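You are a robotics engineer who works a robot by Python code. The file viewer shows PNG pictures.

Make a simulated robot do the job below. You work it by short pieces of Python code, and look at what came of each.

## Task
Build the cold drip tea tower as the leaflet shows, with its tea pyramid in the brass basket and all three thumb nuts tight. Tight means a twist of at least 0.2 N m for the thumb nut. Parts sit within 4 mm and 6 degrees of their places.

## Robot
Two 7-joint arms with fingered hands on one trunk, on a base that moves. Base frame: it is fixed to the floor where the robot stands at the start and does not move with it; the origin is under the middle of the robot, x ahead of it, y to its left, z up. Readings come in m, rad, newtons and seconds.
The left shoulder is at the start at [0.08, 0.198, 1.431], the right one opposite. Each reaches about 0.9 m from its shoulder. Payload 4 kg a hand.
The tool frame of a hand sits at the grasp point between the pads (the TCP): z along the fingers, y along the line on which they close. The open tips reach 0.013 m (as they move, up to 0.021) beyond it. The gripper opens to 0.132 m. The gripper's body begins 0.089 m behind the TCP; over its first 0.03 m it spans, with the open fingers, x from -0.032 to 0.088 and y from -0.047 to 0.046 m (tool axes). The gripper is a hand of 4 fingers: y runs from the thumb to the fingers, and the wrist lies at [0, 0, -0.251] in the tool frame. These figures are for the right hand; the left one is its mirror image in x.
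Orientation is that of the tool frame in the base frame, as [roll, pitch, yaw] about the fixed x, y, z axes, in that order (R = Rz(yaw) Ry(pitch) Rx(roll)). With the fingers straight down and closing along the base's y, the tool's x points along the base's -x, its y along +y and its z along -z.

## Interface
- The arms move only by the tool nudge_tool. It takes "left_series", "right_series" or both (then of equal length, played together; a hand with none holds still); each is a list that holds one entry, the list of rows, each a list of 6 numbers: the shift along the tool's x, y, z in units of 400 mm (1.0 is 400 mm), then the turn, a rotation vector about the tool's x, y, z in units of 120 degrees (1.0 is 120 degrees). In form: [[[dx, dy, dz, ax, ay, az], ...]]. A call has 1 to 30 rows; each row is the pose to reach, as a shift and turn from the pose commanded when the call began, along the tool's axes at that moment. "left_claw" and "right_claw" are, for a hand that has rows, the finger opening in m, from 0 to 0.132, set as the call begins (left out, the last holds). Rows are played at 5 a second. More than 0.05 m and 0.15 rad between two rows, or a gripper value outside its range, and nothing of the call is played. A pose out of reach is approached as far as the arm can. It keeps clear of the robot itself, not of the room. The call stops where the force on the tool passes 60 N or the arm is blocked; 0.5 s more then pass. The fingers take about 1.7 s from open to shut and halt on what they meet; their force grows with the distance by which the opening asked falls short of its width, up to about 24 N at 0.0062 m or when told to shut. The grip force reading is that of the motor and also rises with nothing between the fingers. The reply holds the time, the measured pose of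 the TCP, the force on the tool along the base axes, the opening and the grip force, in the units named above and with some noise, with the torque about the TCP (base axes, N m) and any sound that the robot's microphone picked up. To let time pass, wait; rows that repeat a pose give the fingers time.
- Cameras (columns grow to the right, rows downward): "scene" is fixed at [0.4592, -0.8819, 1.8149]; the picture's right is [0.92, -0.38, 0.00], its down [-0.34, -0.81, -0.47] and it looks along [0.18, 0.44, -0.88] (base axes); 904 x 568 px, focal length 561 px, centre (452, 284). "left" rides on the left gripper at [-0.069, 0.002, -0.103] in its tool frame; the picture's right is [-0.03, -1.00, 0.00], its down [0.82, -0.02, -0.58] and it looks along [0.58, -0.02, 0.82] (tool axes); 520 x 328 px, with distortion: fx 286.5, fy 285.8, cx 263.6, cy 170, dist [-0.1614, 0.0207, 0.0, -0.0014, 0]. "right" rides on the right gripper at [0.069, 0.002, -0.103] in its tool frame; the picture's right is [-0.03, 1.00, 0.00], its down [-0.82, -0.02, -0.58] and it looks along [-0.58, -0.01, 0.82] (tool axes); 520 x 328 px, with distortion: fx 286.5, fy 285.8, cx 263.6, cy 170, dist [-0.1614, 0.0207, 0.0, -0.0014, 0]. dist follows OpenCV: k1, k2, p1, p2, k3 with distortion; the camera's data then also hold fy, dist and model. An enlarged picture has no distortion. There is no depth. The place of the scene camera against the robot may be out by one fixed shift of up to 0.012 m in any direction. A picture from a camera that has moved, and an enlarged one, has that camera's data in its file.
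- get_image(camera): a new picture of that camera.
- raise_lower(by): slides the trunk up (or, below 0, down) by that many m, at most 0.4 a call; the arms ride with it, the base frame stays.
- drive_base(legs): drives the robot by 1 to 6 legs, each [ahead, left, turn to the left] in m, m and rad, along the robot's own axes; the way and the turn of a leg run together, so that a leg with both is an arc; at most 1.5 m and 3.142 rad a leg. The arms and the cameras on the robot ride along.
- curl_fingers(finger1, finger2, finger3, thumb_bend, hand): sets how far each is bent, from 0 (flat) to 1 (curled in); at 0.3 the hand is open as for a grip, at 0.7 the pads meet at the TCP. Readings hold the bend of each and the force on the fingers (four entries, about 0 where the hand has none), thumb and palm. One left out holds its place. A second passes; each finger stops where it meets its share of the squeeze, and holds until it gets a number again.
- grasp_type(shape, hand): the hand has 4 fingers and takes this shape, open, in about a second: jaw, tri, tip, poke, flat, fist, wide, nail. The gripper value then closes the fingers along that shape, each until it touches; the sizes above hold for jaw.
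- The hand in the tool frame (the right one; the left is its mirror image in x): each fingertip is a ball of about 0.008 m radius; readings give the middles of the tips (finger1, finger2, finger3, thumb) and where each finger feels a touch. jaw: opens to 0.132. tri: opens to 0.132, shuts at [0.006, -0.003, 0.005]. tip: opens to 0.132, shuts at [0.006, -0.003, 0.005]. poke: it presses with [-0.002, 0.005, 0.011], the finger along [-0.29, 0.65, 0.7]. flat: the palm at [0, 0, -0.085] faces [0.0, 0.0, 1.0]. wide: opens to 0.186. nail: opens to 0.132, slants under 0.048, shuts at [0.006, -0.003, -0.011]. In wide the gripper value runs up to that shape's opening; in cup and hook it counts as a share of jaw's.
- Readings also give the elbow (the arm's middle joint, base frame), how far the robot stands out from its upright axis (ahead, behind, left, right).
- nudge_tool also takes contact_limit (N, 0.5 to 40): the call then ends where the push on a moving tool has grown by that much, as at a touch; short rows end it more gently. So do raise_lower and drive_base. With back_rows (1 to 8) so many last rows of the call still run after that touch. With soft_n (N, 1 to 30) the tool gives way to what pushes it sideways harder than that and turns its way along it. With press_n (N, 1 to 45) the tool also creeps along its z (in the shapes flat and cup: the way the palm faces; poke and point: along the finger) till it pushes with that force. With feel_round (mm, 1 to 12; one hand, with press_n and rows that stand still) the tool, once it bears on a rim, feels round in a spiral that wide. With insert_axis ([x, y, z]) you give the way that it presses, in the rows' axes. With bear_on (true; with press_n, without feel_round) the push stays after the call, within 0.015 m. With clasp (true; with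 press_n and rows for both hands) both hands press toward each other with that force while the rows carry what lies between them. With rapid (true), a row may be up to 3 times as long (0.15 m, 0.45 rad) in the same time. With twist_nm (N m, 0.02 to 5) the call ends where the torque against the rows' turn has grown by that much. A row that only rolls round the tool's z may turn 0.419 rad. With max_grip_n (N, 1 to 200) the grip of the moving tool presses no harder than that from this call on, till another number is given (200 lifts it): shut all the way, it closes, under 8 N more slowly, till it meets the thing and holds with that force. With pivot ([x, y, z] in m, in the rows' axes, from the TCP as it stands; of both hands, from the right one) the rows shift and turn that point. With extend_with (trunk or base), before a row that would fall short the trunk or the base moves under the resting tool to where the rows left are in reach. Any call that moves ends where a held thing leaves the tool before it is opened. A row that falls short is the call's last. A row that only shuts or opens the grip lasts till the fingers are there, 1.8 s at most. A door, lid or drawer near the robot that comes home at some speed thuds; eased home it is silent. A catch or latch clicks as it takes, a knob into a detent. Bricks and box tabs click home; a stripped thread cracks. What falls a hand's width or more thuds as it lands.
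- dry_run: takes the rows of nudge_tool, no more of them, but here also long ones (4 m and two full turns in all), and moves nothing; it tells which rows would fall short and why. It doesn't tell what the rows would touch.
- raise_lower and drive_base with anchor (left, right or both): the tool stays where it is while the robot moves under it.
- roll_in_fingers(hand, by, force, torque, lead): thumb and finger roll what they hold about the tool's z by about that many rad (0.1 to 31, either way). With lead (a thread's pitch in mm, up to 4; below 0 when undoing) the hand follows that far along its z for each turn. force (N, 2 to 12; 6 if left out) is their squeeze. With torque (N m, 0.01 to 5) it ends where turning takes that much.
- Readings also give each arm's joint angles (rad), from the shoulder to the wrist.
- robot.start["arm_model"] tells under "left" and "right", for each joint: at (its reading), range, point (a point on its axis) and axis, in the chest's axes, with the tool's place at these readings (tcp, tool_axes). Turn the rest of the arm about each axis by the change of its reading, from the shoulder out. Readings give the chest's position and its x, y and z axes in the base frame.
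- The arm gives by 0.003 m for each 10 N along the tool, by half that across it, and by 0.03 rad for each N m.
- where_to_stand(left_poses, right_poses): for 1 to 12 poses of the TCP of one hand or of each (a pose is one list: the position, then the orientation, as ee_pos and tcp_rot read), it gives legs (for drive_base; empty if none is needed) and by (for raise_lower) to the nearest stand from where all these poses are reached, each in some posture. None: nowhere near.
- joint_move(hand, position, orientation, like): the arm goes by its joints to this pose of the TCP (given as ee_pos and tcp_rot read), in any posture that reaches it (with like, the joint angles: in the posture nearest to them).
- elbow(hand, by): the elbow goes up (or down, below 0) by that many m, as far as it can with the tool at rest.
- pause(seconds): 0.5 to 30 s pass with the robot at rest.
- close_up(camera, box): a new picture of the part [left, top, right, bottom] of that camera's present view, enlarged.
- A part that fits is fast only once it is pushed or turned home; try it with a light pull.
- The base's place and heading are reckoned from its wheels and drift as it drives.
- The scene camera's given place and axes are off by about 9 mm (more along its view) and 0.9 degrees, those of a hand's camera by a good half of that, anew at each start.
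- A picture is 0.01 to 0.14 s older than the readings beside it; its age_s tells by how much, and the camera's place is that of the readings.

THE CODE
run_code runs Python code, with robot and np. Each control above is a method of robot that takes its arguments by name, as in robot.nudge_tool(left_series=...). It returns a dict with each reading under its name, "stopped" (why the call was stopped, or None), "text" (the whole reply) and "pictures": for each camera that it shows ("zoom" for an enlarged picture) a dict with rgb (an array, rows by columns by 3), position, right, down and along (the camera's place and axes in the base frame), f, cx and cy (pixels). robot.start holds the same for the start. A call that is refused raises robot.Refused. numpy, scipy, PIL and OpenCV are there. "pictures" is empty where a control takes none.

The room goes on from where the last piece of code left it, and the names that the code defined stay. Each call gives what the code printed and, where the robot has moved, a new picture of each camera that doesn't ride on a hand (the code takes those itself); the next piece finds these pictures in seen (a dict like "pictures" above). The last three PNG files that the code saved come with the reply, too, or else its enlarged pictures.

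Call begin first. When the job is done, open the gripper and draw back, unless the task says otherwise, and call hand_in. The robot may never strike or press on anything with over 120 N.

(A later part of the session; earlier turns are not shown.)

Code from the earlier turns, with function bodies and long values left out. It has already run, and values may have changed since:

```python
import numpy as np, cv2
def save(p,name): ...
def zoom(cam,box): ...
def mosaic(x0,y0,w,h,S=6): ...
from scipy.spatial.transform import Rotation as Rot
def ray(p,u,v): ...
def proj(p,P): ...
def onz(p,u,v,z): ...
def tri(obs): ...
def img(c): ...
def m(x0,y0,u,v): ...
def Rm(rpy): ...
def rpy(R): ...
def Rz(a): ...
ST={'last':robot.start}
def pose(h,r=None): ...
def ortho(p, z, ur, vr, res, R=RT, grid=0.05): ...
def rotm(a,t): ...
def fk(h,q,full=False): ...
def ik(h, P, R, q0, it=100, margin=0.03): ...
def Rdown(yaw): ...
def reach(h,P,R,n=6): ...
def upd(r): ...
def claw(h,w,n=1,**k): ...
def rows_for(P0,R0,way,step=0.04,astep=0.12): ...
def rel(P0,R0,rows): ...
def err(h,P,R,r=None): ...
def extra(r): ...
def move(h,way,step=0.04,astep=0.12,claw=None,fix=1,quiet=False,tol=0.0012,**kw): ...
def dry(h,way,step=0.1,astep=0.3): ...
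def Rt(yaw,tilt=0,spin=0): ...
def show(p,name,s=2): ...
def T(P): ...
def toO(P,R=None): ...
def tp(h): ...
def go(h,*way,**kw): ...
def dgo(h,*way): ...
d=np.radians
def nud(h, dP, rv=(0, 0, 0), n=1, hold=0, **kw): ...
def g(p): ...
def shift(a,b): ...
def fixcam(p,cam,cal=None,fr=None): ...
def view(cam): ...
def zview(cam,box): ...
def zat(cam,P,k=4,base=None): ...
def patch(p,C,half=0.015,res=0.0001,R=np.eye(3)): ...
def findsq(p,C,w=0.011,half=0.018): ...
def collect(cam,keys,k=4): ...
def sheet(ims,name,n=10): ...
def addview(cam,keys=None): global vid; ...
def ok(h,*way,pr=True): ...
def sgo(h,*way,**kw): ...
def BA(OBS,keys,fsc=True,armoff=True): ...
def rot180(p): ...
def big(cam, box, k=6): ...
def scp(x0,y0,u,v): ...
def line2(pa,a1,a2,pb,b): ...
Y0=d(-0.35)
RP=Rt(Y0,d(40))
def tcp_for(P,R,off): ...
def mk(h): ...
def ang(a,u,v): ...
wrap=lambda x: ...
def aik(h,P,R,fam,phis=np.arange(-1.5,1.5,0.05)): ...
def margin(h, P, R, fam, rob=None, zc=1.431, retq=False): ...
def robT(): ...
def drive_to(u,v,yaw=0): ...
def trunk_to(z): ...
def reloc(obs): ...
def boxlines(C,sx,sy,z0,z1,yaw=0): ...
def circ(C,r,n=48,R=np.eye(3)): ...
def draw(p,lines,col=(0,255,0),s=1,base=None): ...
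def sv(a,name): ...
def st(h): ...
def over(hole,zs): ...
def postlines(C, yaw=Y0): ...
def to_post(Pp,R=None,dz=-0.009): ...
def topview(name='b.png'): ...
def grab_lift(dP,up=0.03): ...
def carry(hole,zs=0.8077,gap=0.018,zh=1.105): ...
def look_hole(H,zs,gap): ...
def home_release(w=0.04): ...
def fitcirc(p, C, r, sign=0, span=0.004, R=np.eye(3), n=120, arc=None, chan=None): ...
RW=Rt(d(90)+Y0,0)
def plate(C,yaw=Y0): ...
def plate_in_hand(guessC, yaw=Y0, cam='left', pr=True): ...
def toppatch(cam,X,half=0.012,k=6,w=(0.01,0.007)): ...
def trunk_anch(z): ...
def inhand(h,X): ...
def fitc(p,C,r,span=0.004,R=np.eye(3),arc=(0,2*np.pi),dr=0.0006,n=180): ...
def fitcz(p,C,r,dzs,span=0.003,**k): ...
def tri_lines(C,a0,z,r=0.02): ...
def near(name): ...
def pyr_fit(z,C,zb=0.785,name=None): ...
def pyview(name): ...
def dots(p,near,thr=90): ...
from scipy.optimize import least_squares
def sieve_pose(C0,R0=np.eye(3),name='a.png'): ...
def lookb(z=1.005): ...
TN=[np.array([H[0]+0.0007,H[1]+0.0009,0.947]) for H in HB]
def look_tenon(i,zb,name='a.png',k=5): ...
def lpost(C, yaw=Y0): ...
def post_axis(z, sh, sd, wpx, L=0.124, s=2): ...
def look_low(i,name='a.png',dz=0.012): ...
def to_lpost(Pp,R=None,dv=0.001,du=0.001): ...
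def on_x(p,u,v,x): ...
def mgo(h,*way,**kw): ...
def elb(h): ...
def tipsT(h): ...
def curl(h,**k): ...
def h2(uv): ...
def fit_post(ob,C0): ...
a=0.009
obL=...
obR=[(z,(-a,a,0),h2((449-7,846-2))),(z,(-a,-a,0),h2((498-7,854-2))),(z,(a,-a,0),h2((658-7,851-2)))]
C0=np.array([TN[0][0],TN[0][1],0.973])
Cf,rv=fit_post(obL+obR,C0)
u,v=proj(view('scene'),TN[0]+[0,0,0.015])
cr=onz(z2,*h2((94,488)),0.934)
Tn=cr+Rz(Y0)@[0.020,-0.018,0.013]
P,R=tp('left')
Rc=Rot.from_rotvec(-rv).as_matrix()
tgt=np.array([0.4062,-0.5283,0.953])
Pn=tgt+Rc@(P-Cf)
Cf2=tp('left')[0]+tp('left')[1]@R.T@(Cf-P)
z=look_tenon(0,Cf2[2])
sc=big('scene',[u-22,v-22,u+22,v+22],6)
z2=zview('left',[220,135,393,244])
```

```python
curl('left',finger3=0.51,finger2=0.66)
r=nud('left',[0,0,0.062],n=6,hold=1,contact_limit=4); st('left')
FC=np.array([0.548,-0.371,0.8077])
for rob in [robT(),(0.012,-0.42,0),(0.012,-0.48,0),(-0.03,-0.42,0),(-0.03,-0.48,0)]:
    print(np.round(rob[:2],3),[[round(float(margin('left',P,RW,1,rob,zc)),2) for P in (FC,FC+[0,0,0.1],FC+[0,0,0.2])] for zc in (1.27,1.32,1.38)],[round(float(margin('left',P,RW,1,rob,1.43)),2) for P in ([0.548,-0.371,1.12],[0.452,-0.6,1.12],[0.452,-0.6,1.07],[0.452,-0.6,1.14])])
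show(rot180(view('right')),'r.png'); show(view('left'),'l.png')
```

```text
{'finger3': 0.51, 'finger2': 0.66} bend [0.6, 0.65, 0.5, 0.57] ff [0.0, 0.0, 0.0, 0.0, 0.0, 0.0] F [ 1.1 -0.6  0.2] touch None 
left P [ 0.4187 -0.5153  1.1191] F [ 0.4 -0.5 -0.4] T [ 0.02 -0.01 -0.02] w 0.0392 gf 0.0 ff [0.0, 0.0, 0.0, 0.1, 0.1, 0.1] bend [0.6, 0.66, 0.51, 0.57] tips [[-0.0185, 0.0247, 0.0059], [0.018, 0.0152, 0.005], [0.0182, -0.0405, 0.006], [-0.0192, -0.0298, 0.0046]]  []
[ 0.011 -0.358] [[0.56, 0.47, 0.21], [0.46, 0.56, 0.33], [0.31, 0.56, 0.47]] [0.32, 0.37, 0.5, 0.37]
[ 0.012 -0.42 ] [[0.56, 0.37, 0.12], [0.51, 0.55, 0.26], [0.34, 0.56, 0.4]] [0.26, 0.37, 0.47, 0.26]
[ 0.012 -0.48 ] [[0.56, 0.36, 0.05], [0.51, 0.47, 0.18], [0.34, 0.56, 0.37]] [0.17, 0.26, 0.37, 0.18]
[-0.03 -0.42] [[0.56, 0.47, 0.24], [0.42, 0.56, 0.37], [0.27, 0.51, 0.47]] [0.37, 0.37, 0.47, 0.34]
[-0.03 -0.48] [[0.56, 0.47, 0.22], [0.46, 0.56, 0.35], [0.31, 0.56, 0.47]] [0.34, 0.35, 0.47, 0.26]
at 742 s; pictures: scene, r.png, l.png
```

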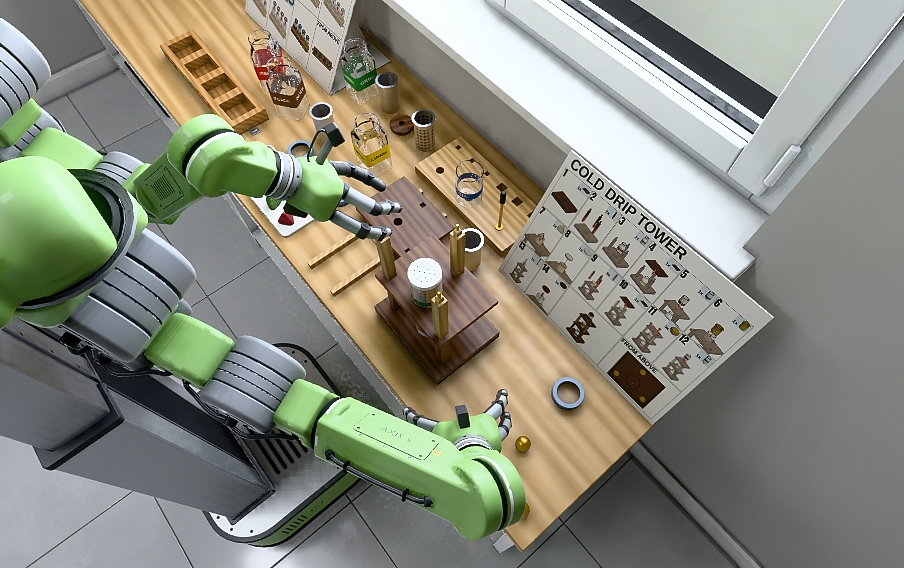

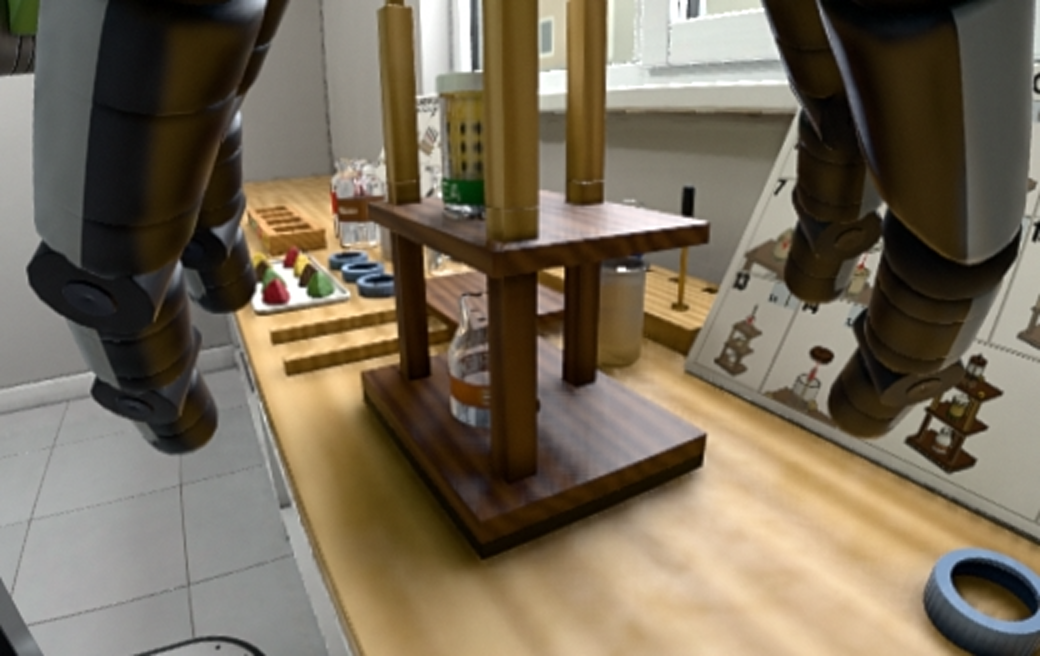

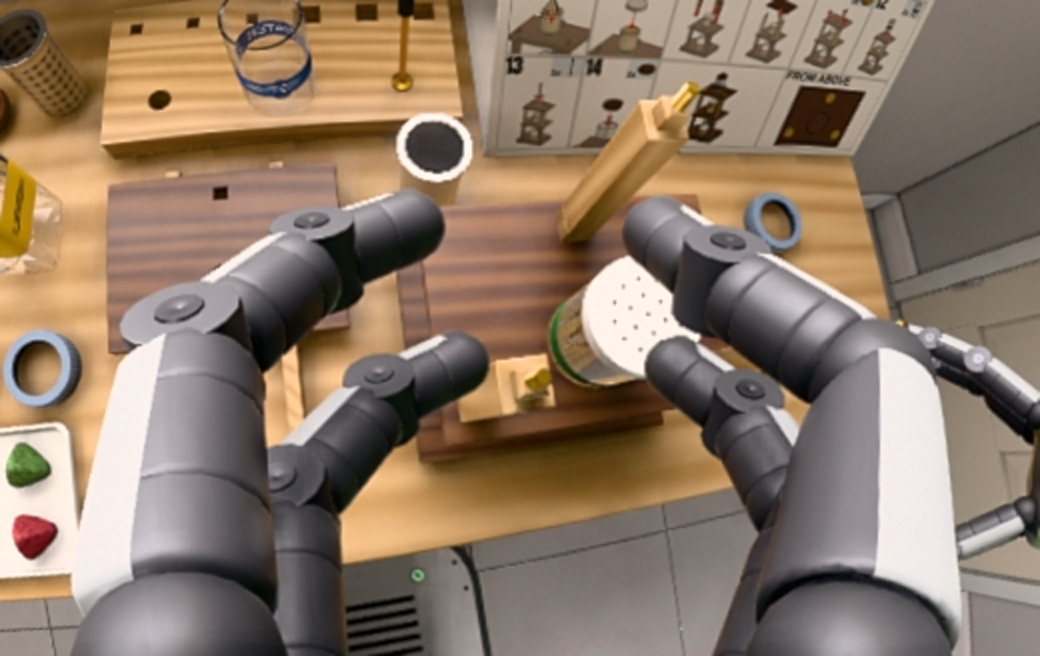

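```python
trunk_to(1.40); claw('left',0.132,3)
r=mgo('left',(np.array([0.45,-0.58,1.17]),RP),step=0.02)
upd(robot.pause(seconds=0.5))
SD=[np.array([T[0],T[1],1.0825]) for T in TN]
ims=[];Z1=[]
for i in range(3):
    z=zat('left',SD[i],5); Z1.append(z)
    if z is None: continue
    o=draw(z,boxlines(SD[i],0.018,0.018,1.058,1.058,Y0)+circ(SD[i],0.002)); ims.append(o)
sv(np.concatenate(ims,1),'a.png'); show(view('left'),'l.png'); show(rot180(view('right')),'r.png')
```

```text
trunk None  1.3956
left at [ 0.449  -0.581   1.1715] err mm [ 1.   1.  -1.5] deg [0.1 0.2 0.3] F [-0.5 -0.4 -0.8] w 0.1312
at 748 s; pictures: scene, a.png, l.png, r.png
```

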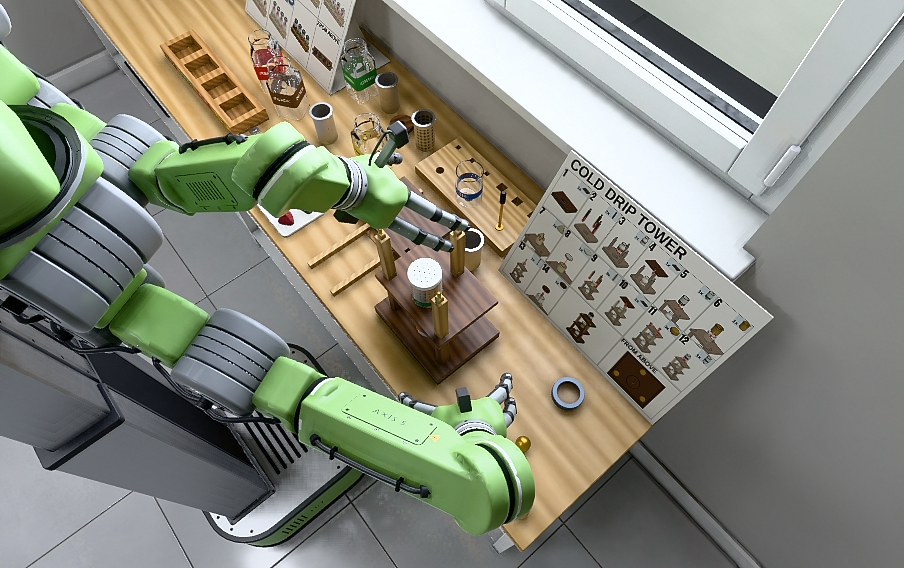

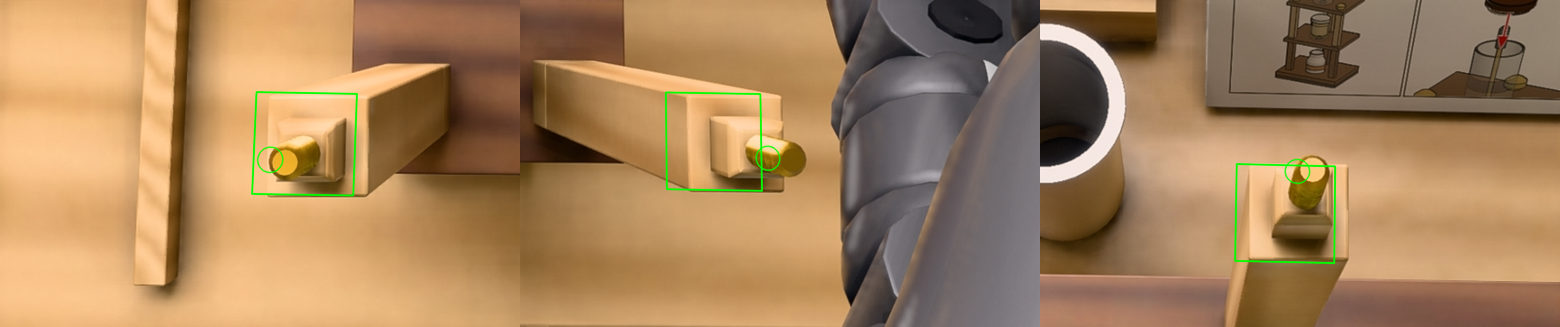

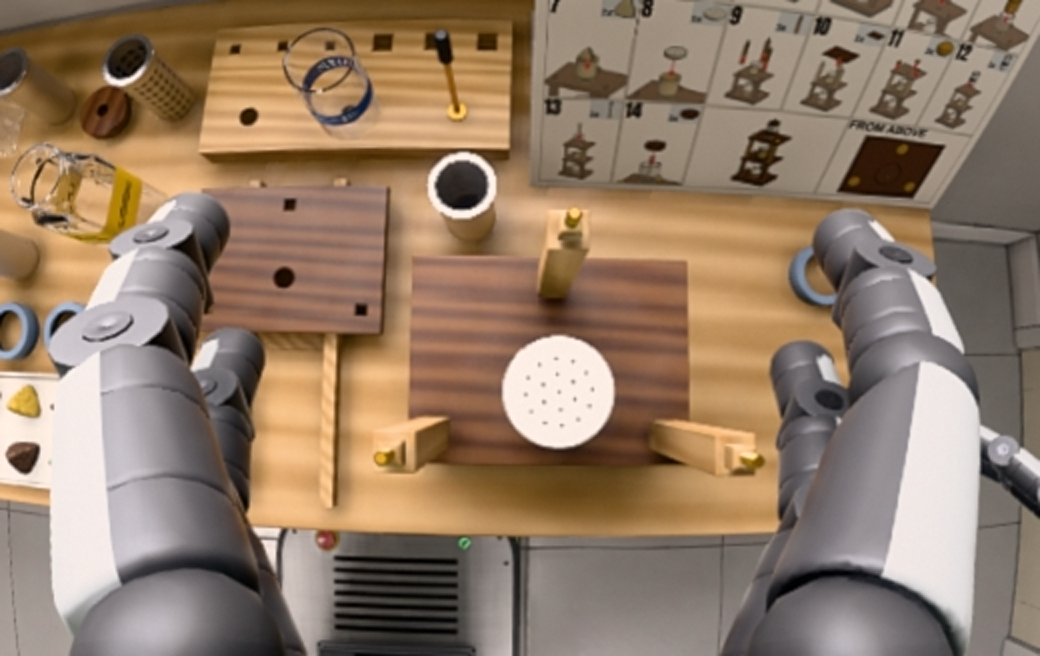

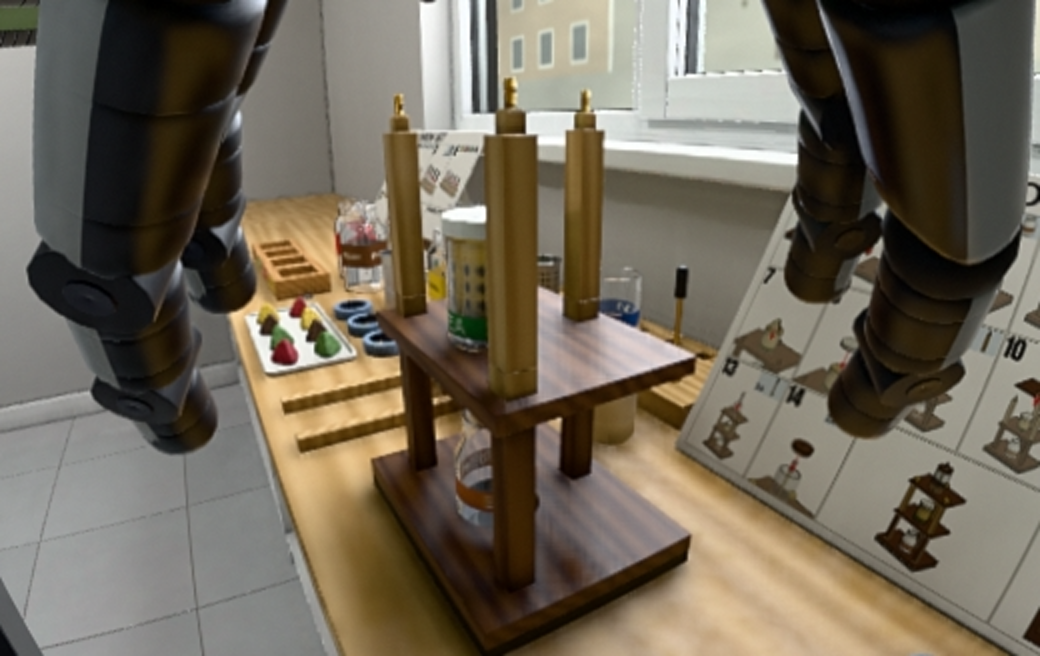

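```python
ims=[];Z2=[]
for i in range(3):
    z=rot180(zat('right',SD[i]-[0,0,0.01],6)); Z2.append(z)
    ims.append(draw(z,boxlines(SD[i],0.018,0.018,1.058,1.058,Y0)+circ(SD[i],0.002)))
sv(np.concatenate(ims,1),'a.png')
for z,uv in zip(Z1,[(285,162),(273,159),(273,165)]): print(onz(z,*uv,1.0825))
```

```text
[ 0.4058 -0.5293  1.0825]
[ 0.4051 -0.6751  1.0825]
[ 0.5027 -0.6021  1.0825]
at 748 s; pictures: a.png
```

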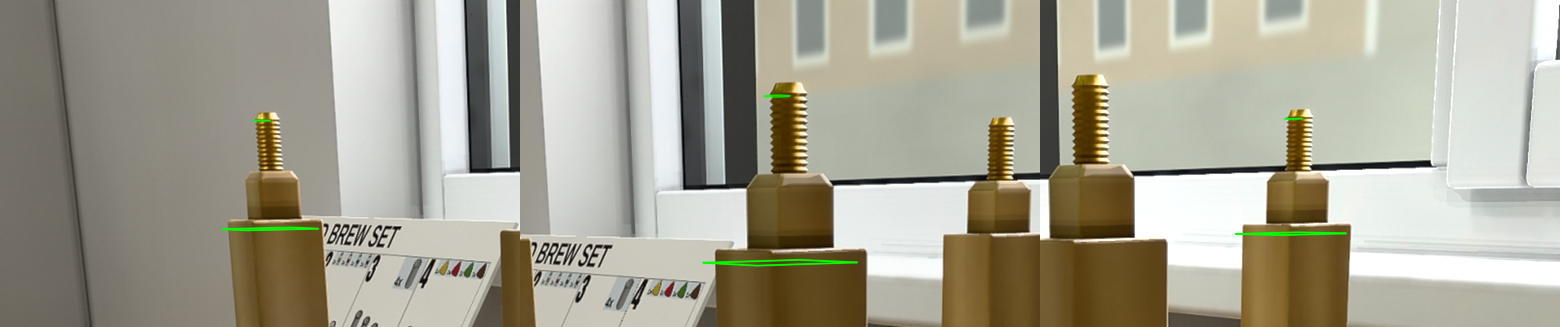

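```python
SDm=[]
for z1,uv1,z2_,uv2 in zip(Z1,[(285,162),(273,159),(273,165)],Z2,[(267,113),(269,83),(260,109)]):
    X,e=tri([(z1,*uv1),(z2_,*uv2)]); SDm.append(X); print(X,e)
print([np.linalg.norm(SDm[i]-SDm[j]).round(4) for i,j in [(0,1),(0,2),(1,2)]],np.hypot(0.096,0.072))
ims=[]
for i in range(3):
    z=rot180(zat('right',TN[i]-[0,0,0.008],6)); ims.append(z['rgb'])
sv(np.concatenate(ims,1),'a.png')
z=rot180(zat('right',SDm[1]-[0,0,0.008],12)); show(z,'b.png'); print(z['f'],np.linalg.norm(z['position']-SDm[1]))
```

```text
[ 0.4063 -0.5298  1.084 ] [0.3, 0.3]
[ 0.4053 -0.6745  1.0841] [0.0, 0.0]
[ 0.5019 -0.6018  1.0844] [0.2, 0.2]
[np.float64(0.1447), np.float64(0.1197), np.float64(0.1209)] 0.12
3196.2 0.2590349451440835
at 748 s; pictures: a.png, b.png
```

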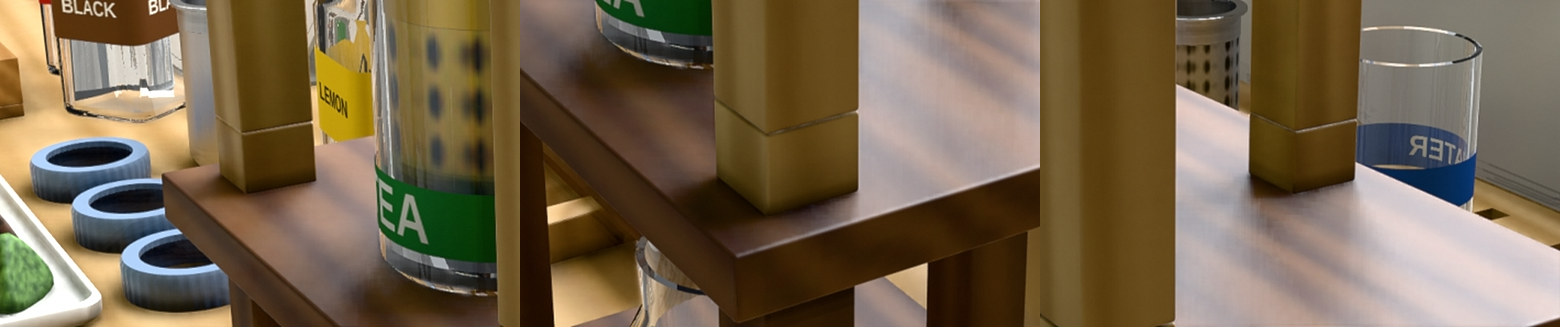

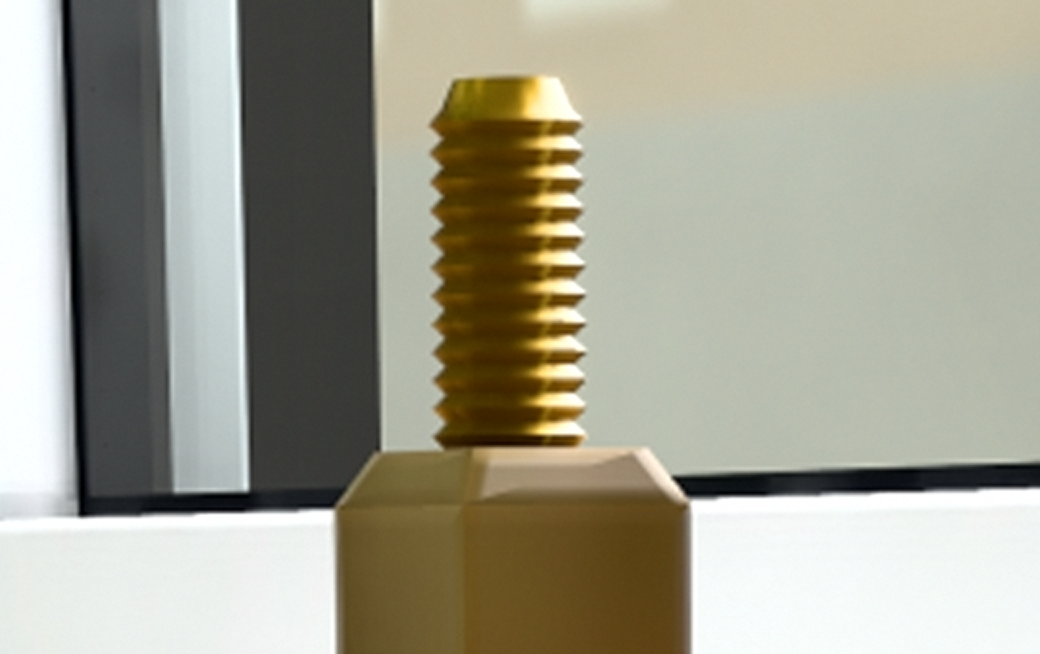

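```python
TC2=np.mean(SDm,0)+Rz(Y0)@[0.015,0,0]; print(TC2)
r=mgo('left',np.array([0.50,-0.42,1.16]),(np.array([0.54,-0.37,1.06]),Rt(d(45),d(15))),(np.array([0.548,-0.371,0.97]),RW),step=0.03)
upd(robot.grasp_type(shape='wide',hand='left')); claw('left',0.142,4)
r=mgo('left',np.array([0.548,-0.371,0.87]),step=0.02); st('left'); print(elb('left'))
C,Rp_,ims=plate_in_hand(FC)
sv(draw(view('left'),plate(C),s=2),'l.png'); sv(np.concatenate(ims,1),'a.png'); print(tipsT('left')-C)
```

```text
[ 0.4529 -0.6021  1.0842]
left at [ 0.5495 -0.37    0.9697] err mm [-1.5 -1.   0.3] deg [-0.3  0.1  0.1] F [-0.2  0.6 -0.7] w 0.1312
left at [ 0.5474 -0.3706  0.8693] err mm [ 0.6 -0.4  0.7] deg [-0.1 -0.1 -0. ] F [-1.  -0.7 -0.3] w 0.1387
left P [ 0.5474 -0.3706  0.8693] F [-1.  -0.7 -0.3] T [ 0.   -0.02 -0.02] w 0.1387 gf 0.1 ff [0.1, 0.0, 0.0, 0.1, 0.0, 0.1] bend [0.26, 0.26, 0.26, 0.23] tips [[-0.0184, 0.0788, 0.0026], [0.0179, 0.0782, 0.0029], [0.0182, -0.0782, 0.0031], [-0.0191, -0.0797, 0.0026]]  []
[ 0.267 -0.243  1.143]
plate [ 0.5475 -0.3718  0.8074] rot deg [-0.07  0.13  0.13] in hand mm [ 1.53 -0.18 61.88] n 3 res 0.04
[[-0.0788  0.0202  0.0594]
 [-0.0785 -0.0161  0.0589]
 [ 0.0779 -0.0177  0.0586]
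 [ 0.0797  0.0196  0.0594]]
at 758 s; pictures: scene, l.png, a.png
```

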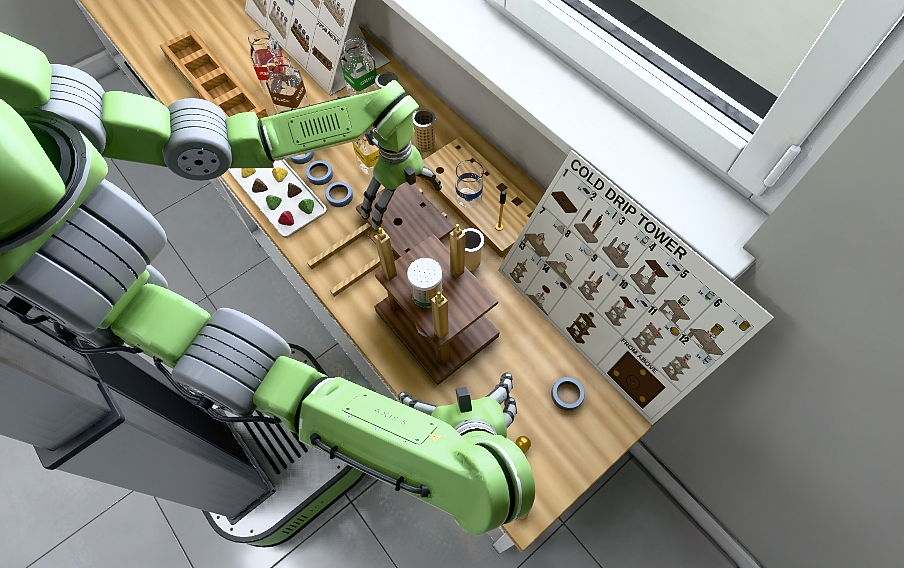

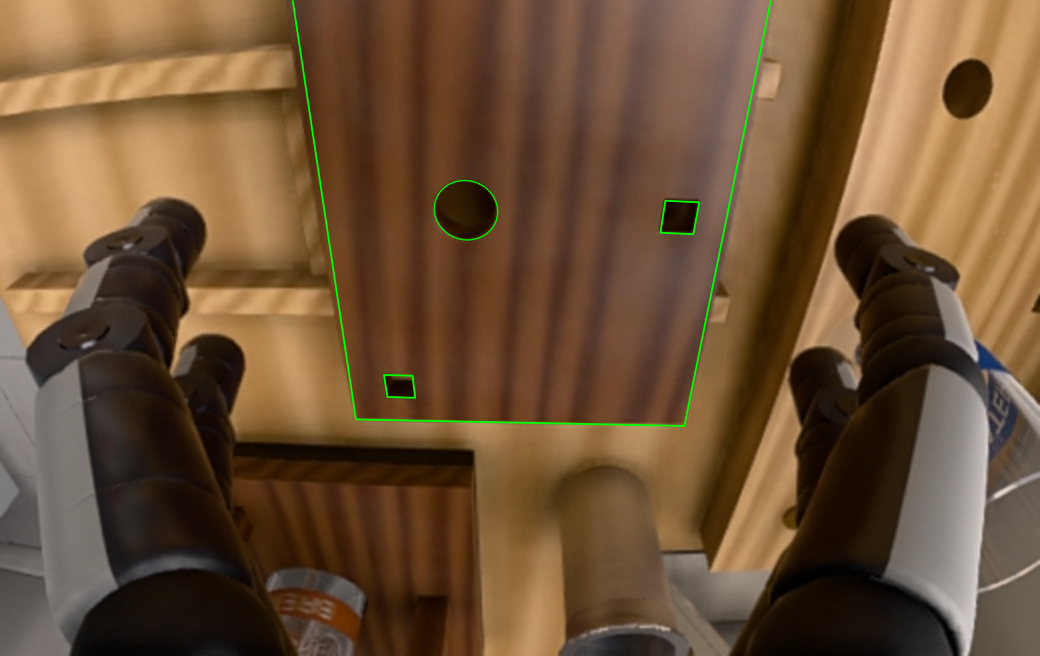

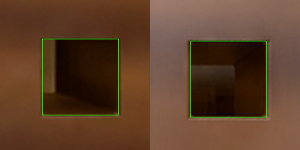

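```python
r=mgo('left',np.array([C[0],C[1],0.83]),step=0.01,contact_limit=4)
r=mgo('left',np.array([C[0],C[1],0.805]),step=0.004,contact_limit=3); st('left'); print(tipsT('left')-C)
show(view('left'),'l.png')
if r['stopped'] is None:
    claw('left',0.10,5); st('left')
    C1,Rp_,ims=plate_in_hand(C); show(view('left'),'b.png')
```

```text
left at [ 0.5481 -0.3715  0.829 ] err mm [-0.5 -0.3  1. ] deg [0.1 0.1 0.2] F [-0.   0.6 -0.5] w 0.1387
left at [ 0.548  -0.3723  0.805 ] err mm [-0.5  0.5  0. ] deg [-0.1  0.  -0. ] F [-0.  -0.4  0.2] w 0.1387
left P [ 0.548  -0.3723  0.805 ] F [-0.  -0.4  0.2] T [ 0.    0.01 -0.02] w 0.1387 gf 0.0 ff [0.0, 0.1, 0.1, 0.0, 0.1, 0.0] bend [0.26, 0.26, 0.26, 0.23] tips [[-0.0184, 0.0788, 0.0026], [0.0179, 0.0782, 0.0029], [0.0182, -0.0782, 0.0031], [-0.0191, -0.0797, 0.0026]]  []
[[-0.0781  0.0189 -0.005 ]
 [-0.0779 -0.0174 -0.0055]
 [ 0.0785 -0.0197 -0.0055]
 [ 0.0804  0.0176 -0.0048]]
left P [ 0.547  -0.3714  0.8057] F [-1.1  0.6  2.2] T [ 0.   -0.05  0.  ] w 0.128 gf 24.2 ff [24.7, 23.0, 23.6, 0.0, 23.5, 0.0] bend [0.31, 0.31, 0.31, 0.32] tips [[-0.018, 0.0725, 0.0051], [0.018, 0.0719, 0.0047], [0.0182, -0.0722, 0.0052], [-0.0191, -0.0728, 0.0052]]  [('left_touch', [[-0.0179, 0.0668, -0.0011], [0.0178, 0.0658, -0.003], [0.0183, -0.068, -0.0018], [-0.0198, -0.0668, -0.0022]])]
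plate [ 0.5492 -0.3721  0.807 ] rot deg [0.   0.22 0.08] in hand mm [ 0.67 -2.19 -1.27] n 3 res 0.08
at 765 s; pictures: scene, l.png, b.png
```

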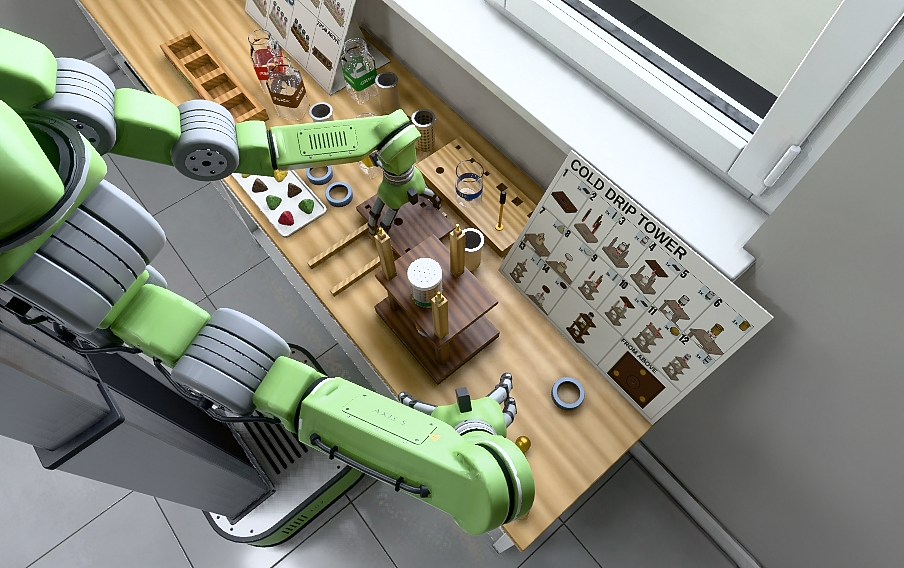

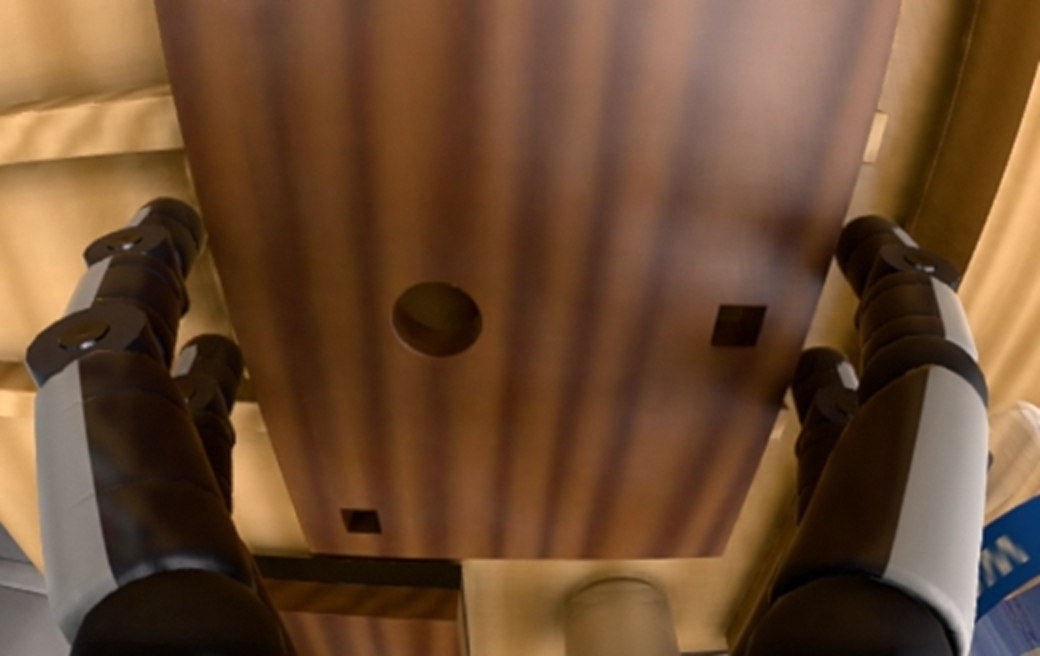

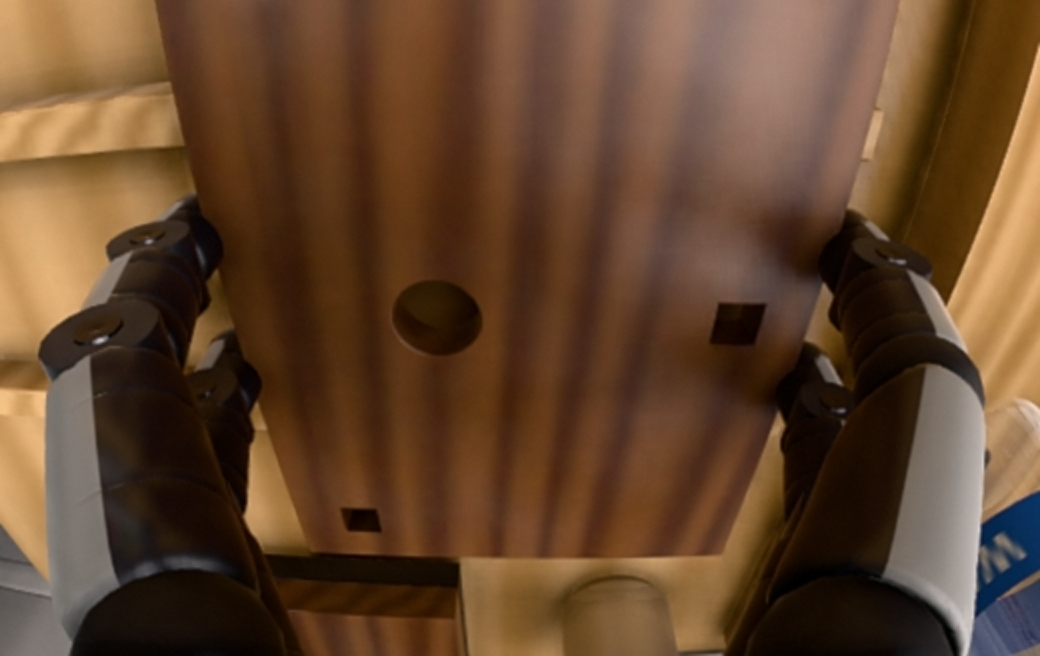

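```python
def pih():
    P,R=tp('left'); return plate_in_hand(P+R@np.array([0.0007,-0.0015,-0.001]))
r=nud('left',[0,0,0.025],n=6,hold=2,contact_limit=10); st('left'); C1,Rp_,ims=pih()
assert r['stopped'] is None and abs(Rp_[2,0])<0.04 and abs(Rp_[2,1])<0.04
r=mgo('left',(np.array([0.547,-0.371,1.0]),RW),step=0.02)
trunk_to(1.43); C1,Rp_,ims=pih()
r=mgo('left',np.array([0.545,-0.375,1.125]),np.array([0.452,-0.602,1.125]),step=0.02); st('left'); C1,Rp_,ims=pih()
print(ST['last']['chest position'],tp('right')[0])
show(view('left'),'l.png'); show(rot180(view('right')),'r.png')
```

```text
left P [ 0.5469 -0.3713  0.8299] F [-0.7 -0.3 -2.6] T [0.   0.   0.01] w 0.128 gf 23.6 ff [24.6, 23.0, 24.0, 0.1, 23.5, 0.0] bend [0.31, 0.31, 0.31, 0.32] tips [[-0.018, 0.0725, 0.0051], [0.018, 0.0719, 0.0047], [0.0182, -0.0722, 0.0052], [-0.0191, -0.0728, 0.0052]]  [('left_touch', [[-0.0174, 0.0672, -0.0017], [0.018, 0.0665, -0.0019], [0.0178, -0.0682, -0.0021], [-0.0185, -0.0668, -0.0017]])]
plate [ 0.5484 -0.3719  0.8316] rot deg [-0.11  0.63  0.06] in hand mm [ 0.54 -1.53 -1.7 ] n 3 res 0.22
left at [ 0.5486 -0.3706  0.9989] err mm [-1.6 -0.4  1.1] deg [ 0.1 -0.1  0.2] F [-0.1 -0.5 -1.2] w 0.128
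trunk None  1.4292
plate [ 0.5483 -0.3698  1.0392] rot deg [-0.57  0.66 -0.06] in hand mm [-0.94  0.44 -3.11] n 3 res 0.23
left at [ 0.4531 -0.6026  1.1253] err mm [-1.1  0.6 -0.3] deg [0. 0. 0.] F [ 0.2 -0.2 -1.7] w 0.1276
left P [ 0.4531 -0.6026  1.1253] F [ 0.2 -0.2 -1.7] T [ 0.04 -0.02 -0.01] w 0.1276 gf 24.0 ff [25.1, 22.9, 23.4, 0.0, 24.4, 0.0] bend [0.31, 0.31, 0.31, 0.32] tips [[-0.018, 0.0725, 0.0051], [0.018, 0.0719, 0.0047], [0.0182, -0.0722, 0.0052], [-0.0192, -0.0726, 0.0044]]  [('left_touch', [[-0.0175, 0.0663, -0.0014], [0.0186, 0.0663, -0.0021], [0.0177, -0.0671, -0.0026], [-0.019, -0.0677, -0.0021]])]
plate [ 0.4539 -0.6022  1.1281] rot deg [-0.7   0.65 -0.09] in hand mm [-0.46 -0.83 -2.77] n 3 res 0.25
[0.1178, -0.341, 1.4328] [ 0.3336 -0.7994  1.0616]
at 775 s; pictures: scene, l.png, r.png
```

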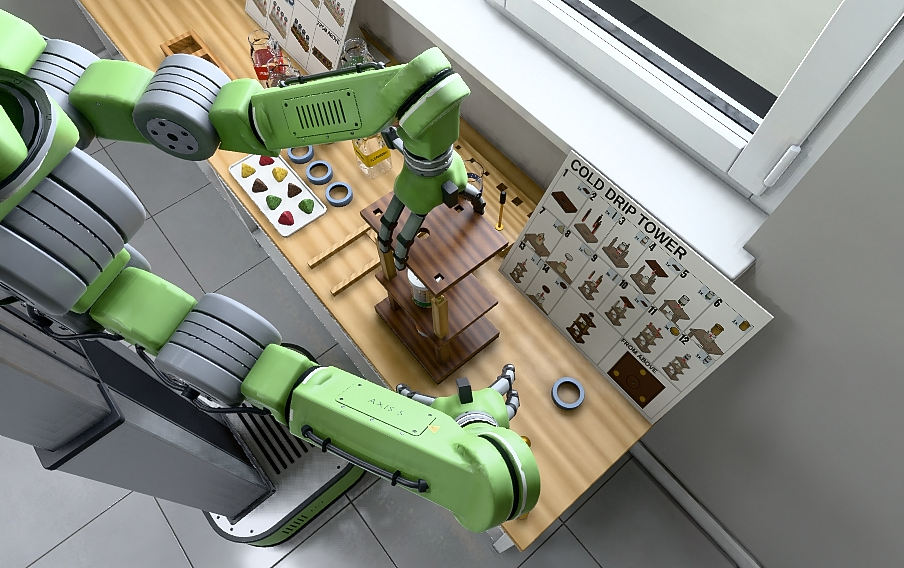

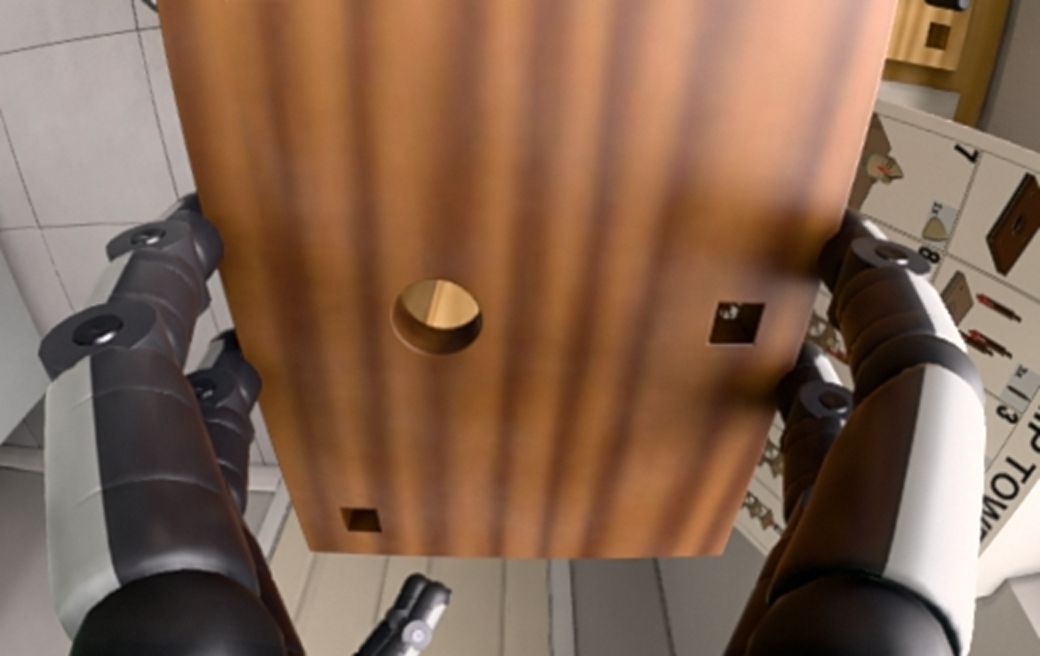

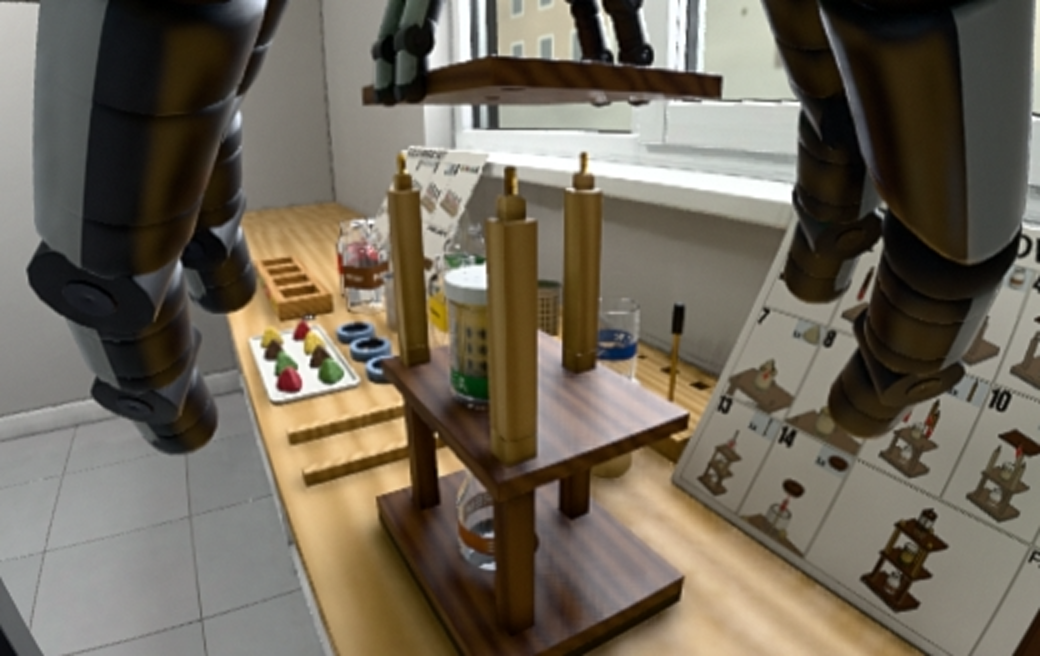

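```python
r=nud('right',[0,0,-0.045],n=3,hold=1); print(tp('right')[0])
dP=np.array([TC2[0]-C1[0],TC2[1]-C1[1],1.1005-C1[2]])
nud('left',dP*[1,1,0.4],(d(0.6),d(-0.5),0),n=3,hold=1,contact_limit=4)
nud('left',dP*[0,0,0.6],n=8,hold=2,contact_limit=3); st('left'); C1,Rp_,ims=pih()
def look_top(C1,Rp_):
    ims=[]
    for i,o in enumerate([(-0.047,0.072),(-0.047,-0.072),(0.049,0)]):
        H=C1+Rp_@[o[0],o[1],-0.012]
        z=rot180(zat('right',SDm[i],6))
        ims.append(draw(z,boxlines(H,0.011,0.011,H[2],H[2],Y0)+circ(SDm[i],0.002)))
        ims.append(z['rgb'])
        print(i,((H-SDm[i])*1000).round(1))
    sv(np.concatenate([np.concatenate(ims[0::2],1),np.concatenate(ims[1::2],1)],0),'a.png')
look_top(C1,Rp_); show(rot180(view('right')),'r.png')
```

```text
[ 0.334  -0.8002  1.016 ]
left P [ 0.452  -0.6004  1.0968] F [ 0.9  0.  -2. ] T [-0.01 -0.03 -0.03] w 0.1276 gf 23.9 ff [25.2, 22.6, 23.3, 0.0, 24.3, 0.1] bend [0.31, 0.31, 0.31, 0.32] tips [[-0.018, 0.0725, 0.0051], [0.018, 0.0719, 0.0047], [0.0182, -0.0722, 0.0052], [-0.0192, -0.0726, 0.0044]]  [('left_touch', [[-0.0184, 0.0658, -0.0018], [0.0175, 0.0675, -0.002], [0.0178, -0.0666, -0.0026], [-0.0197, -0.0671, -0.0018]])]
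plate [ 0.4535 -0.6016  1.0973] rot deg [-0.11  0.69 -0.1 ] in hand mm [ 1.22 -1.51 -0.5 ] n 3 res 0.24
0 [0.6 0.5 1.7]
1 [0.5 1.2 1.9]
2 [ 0.4 -0.3  0.3]
at 779 s; pictures: scene, a.png, r.png
```

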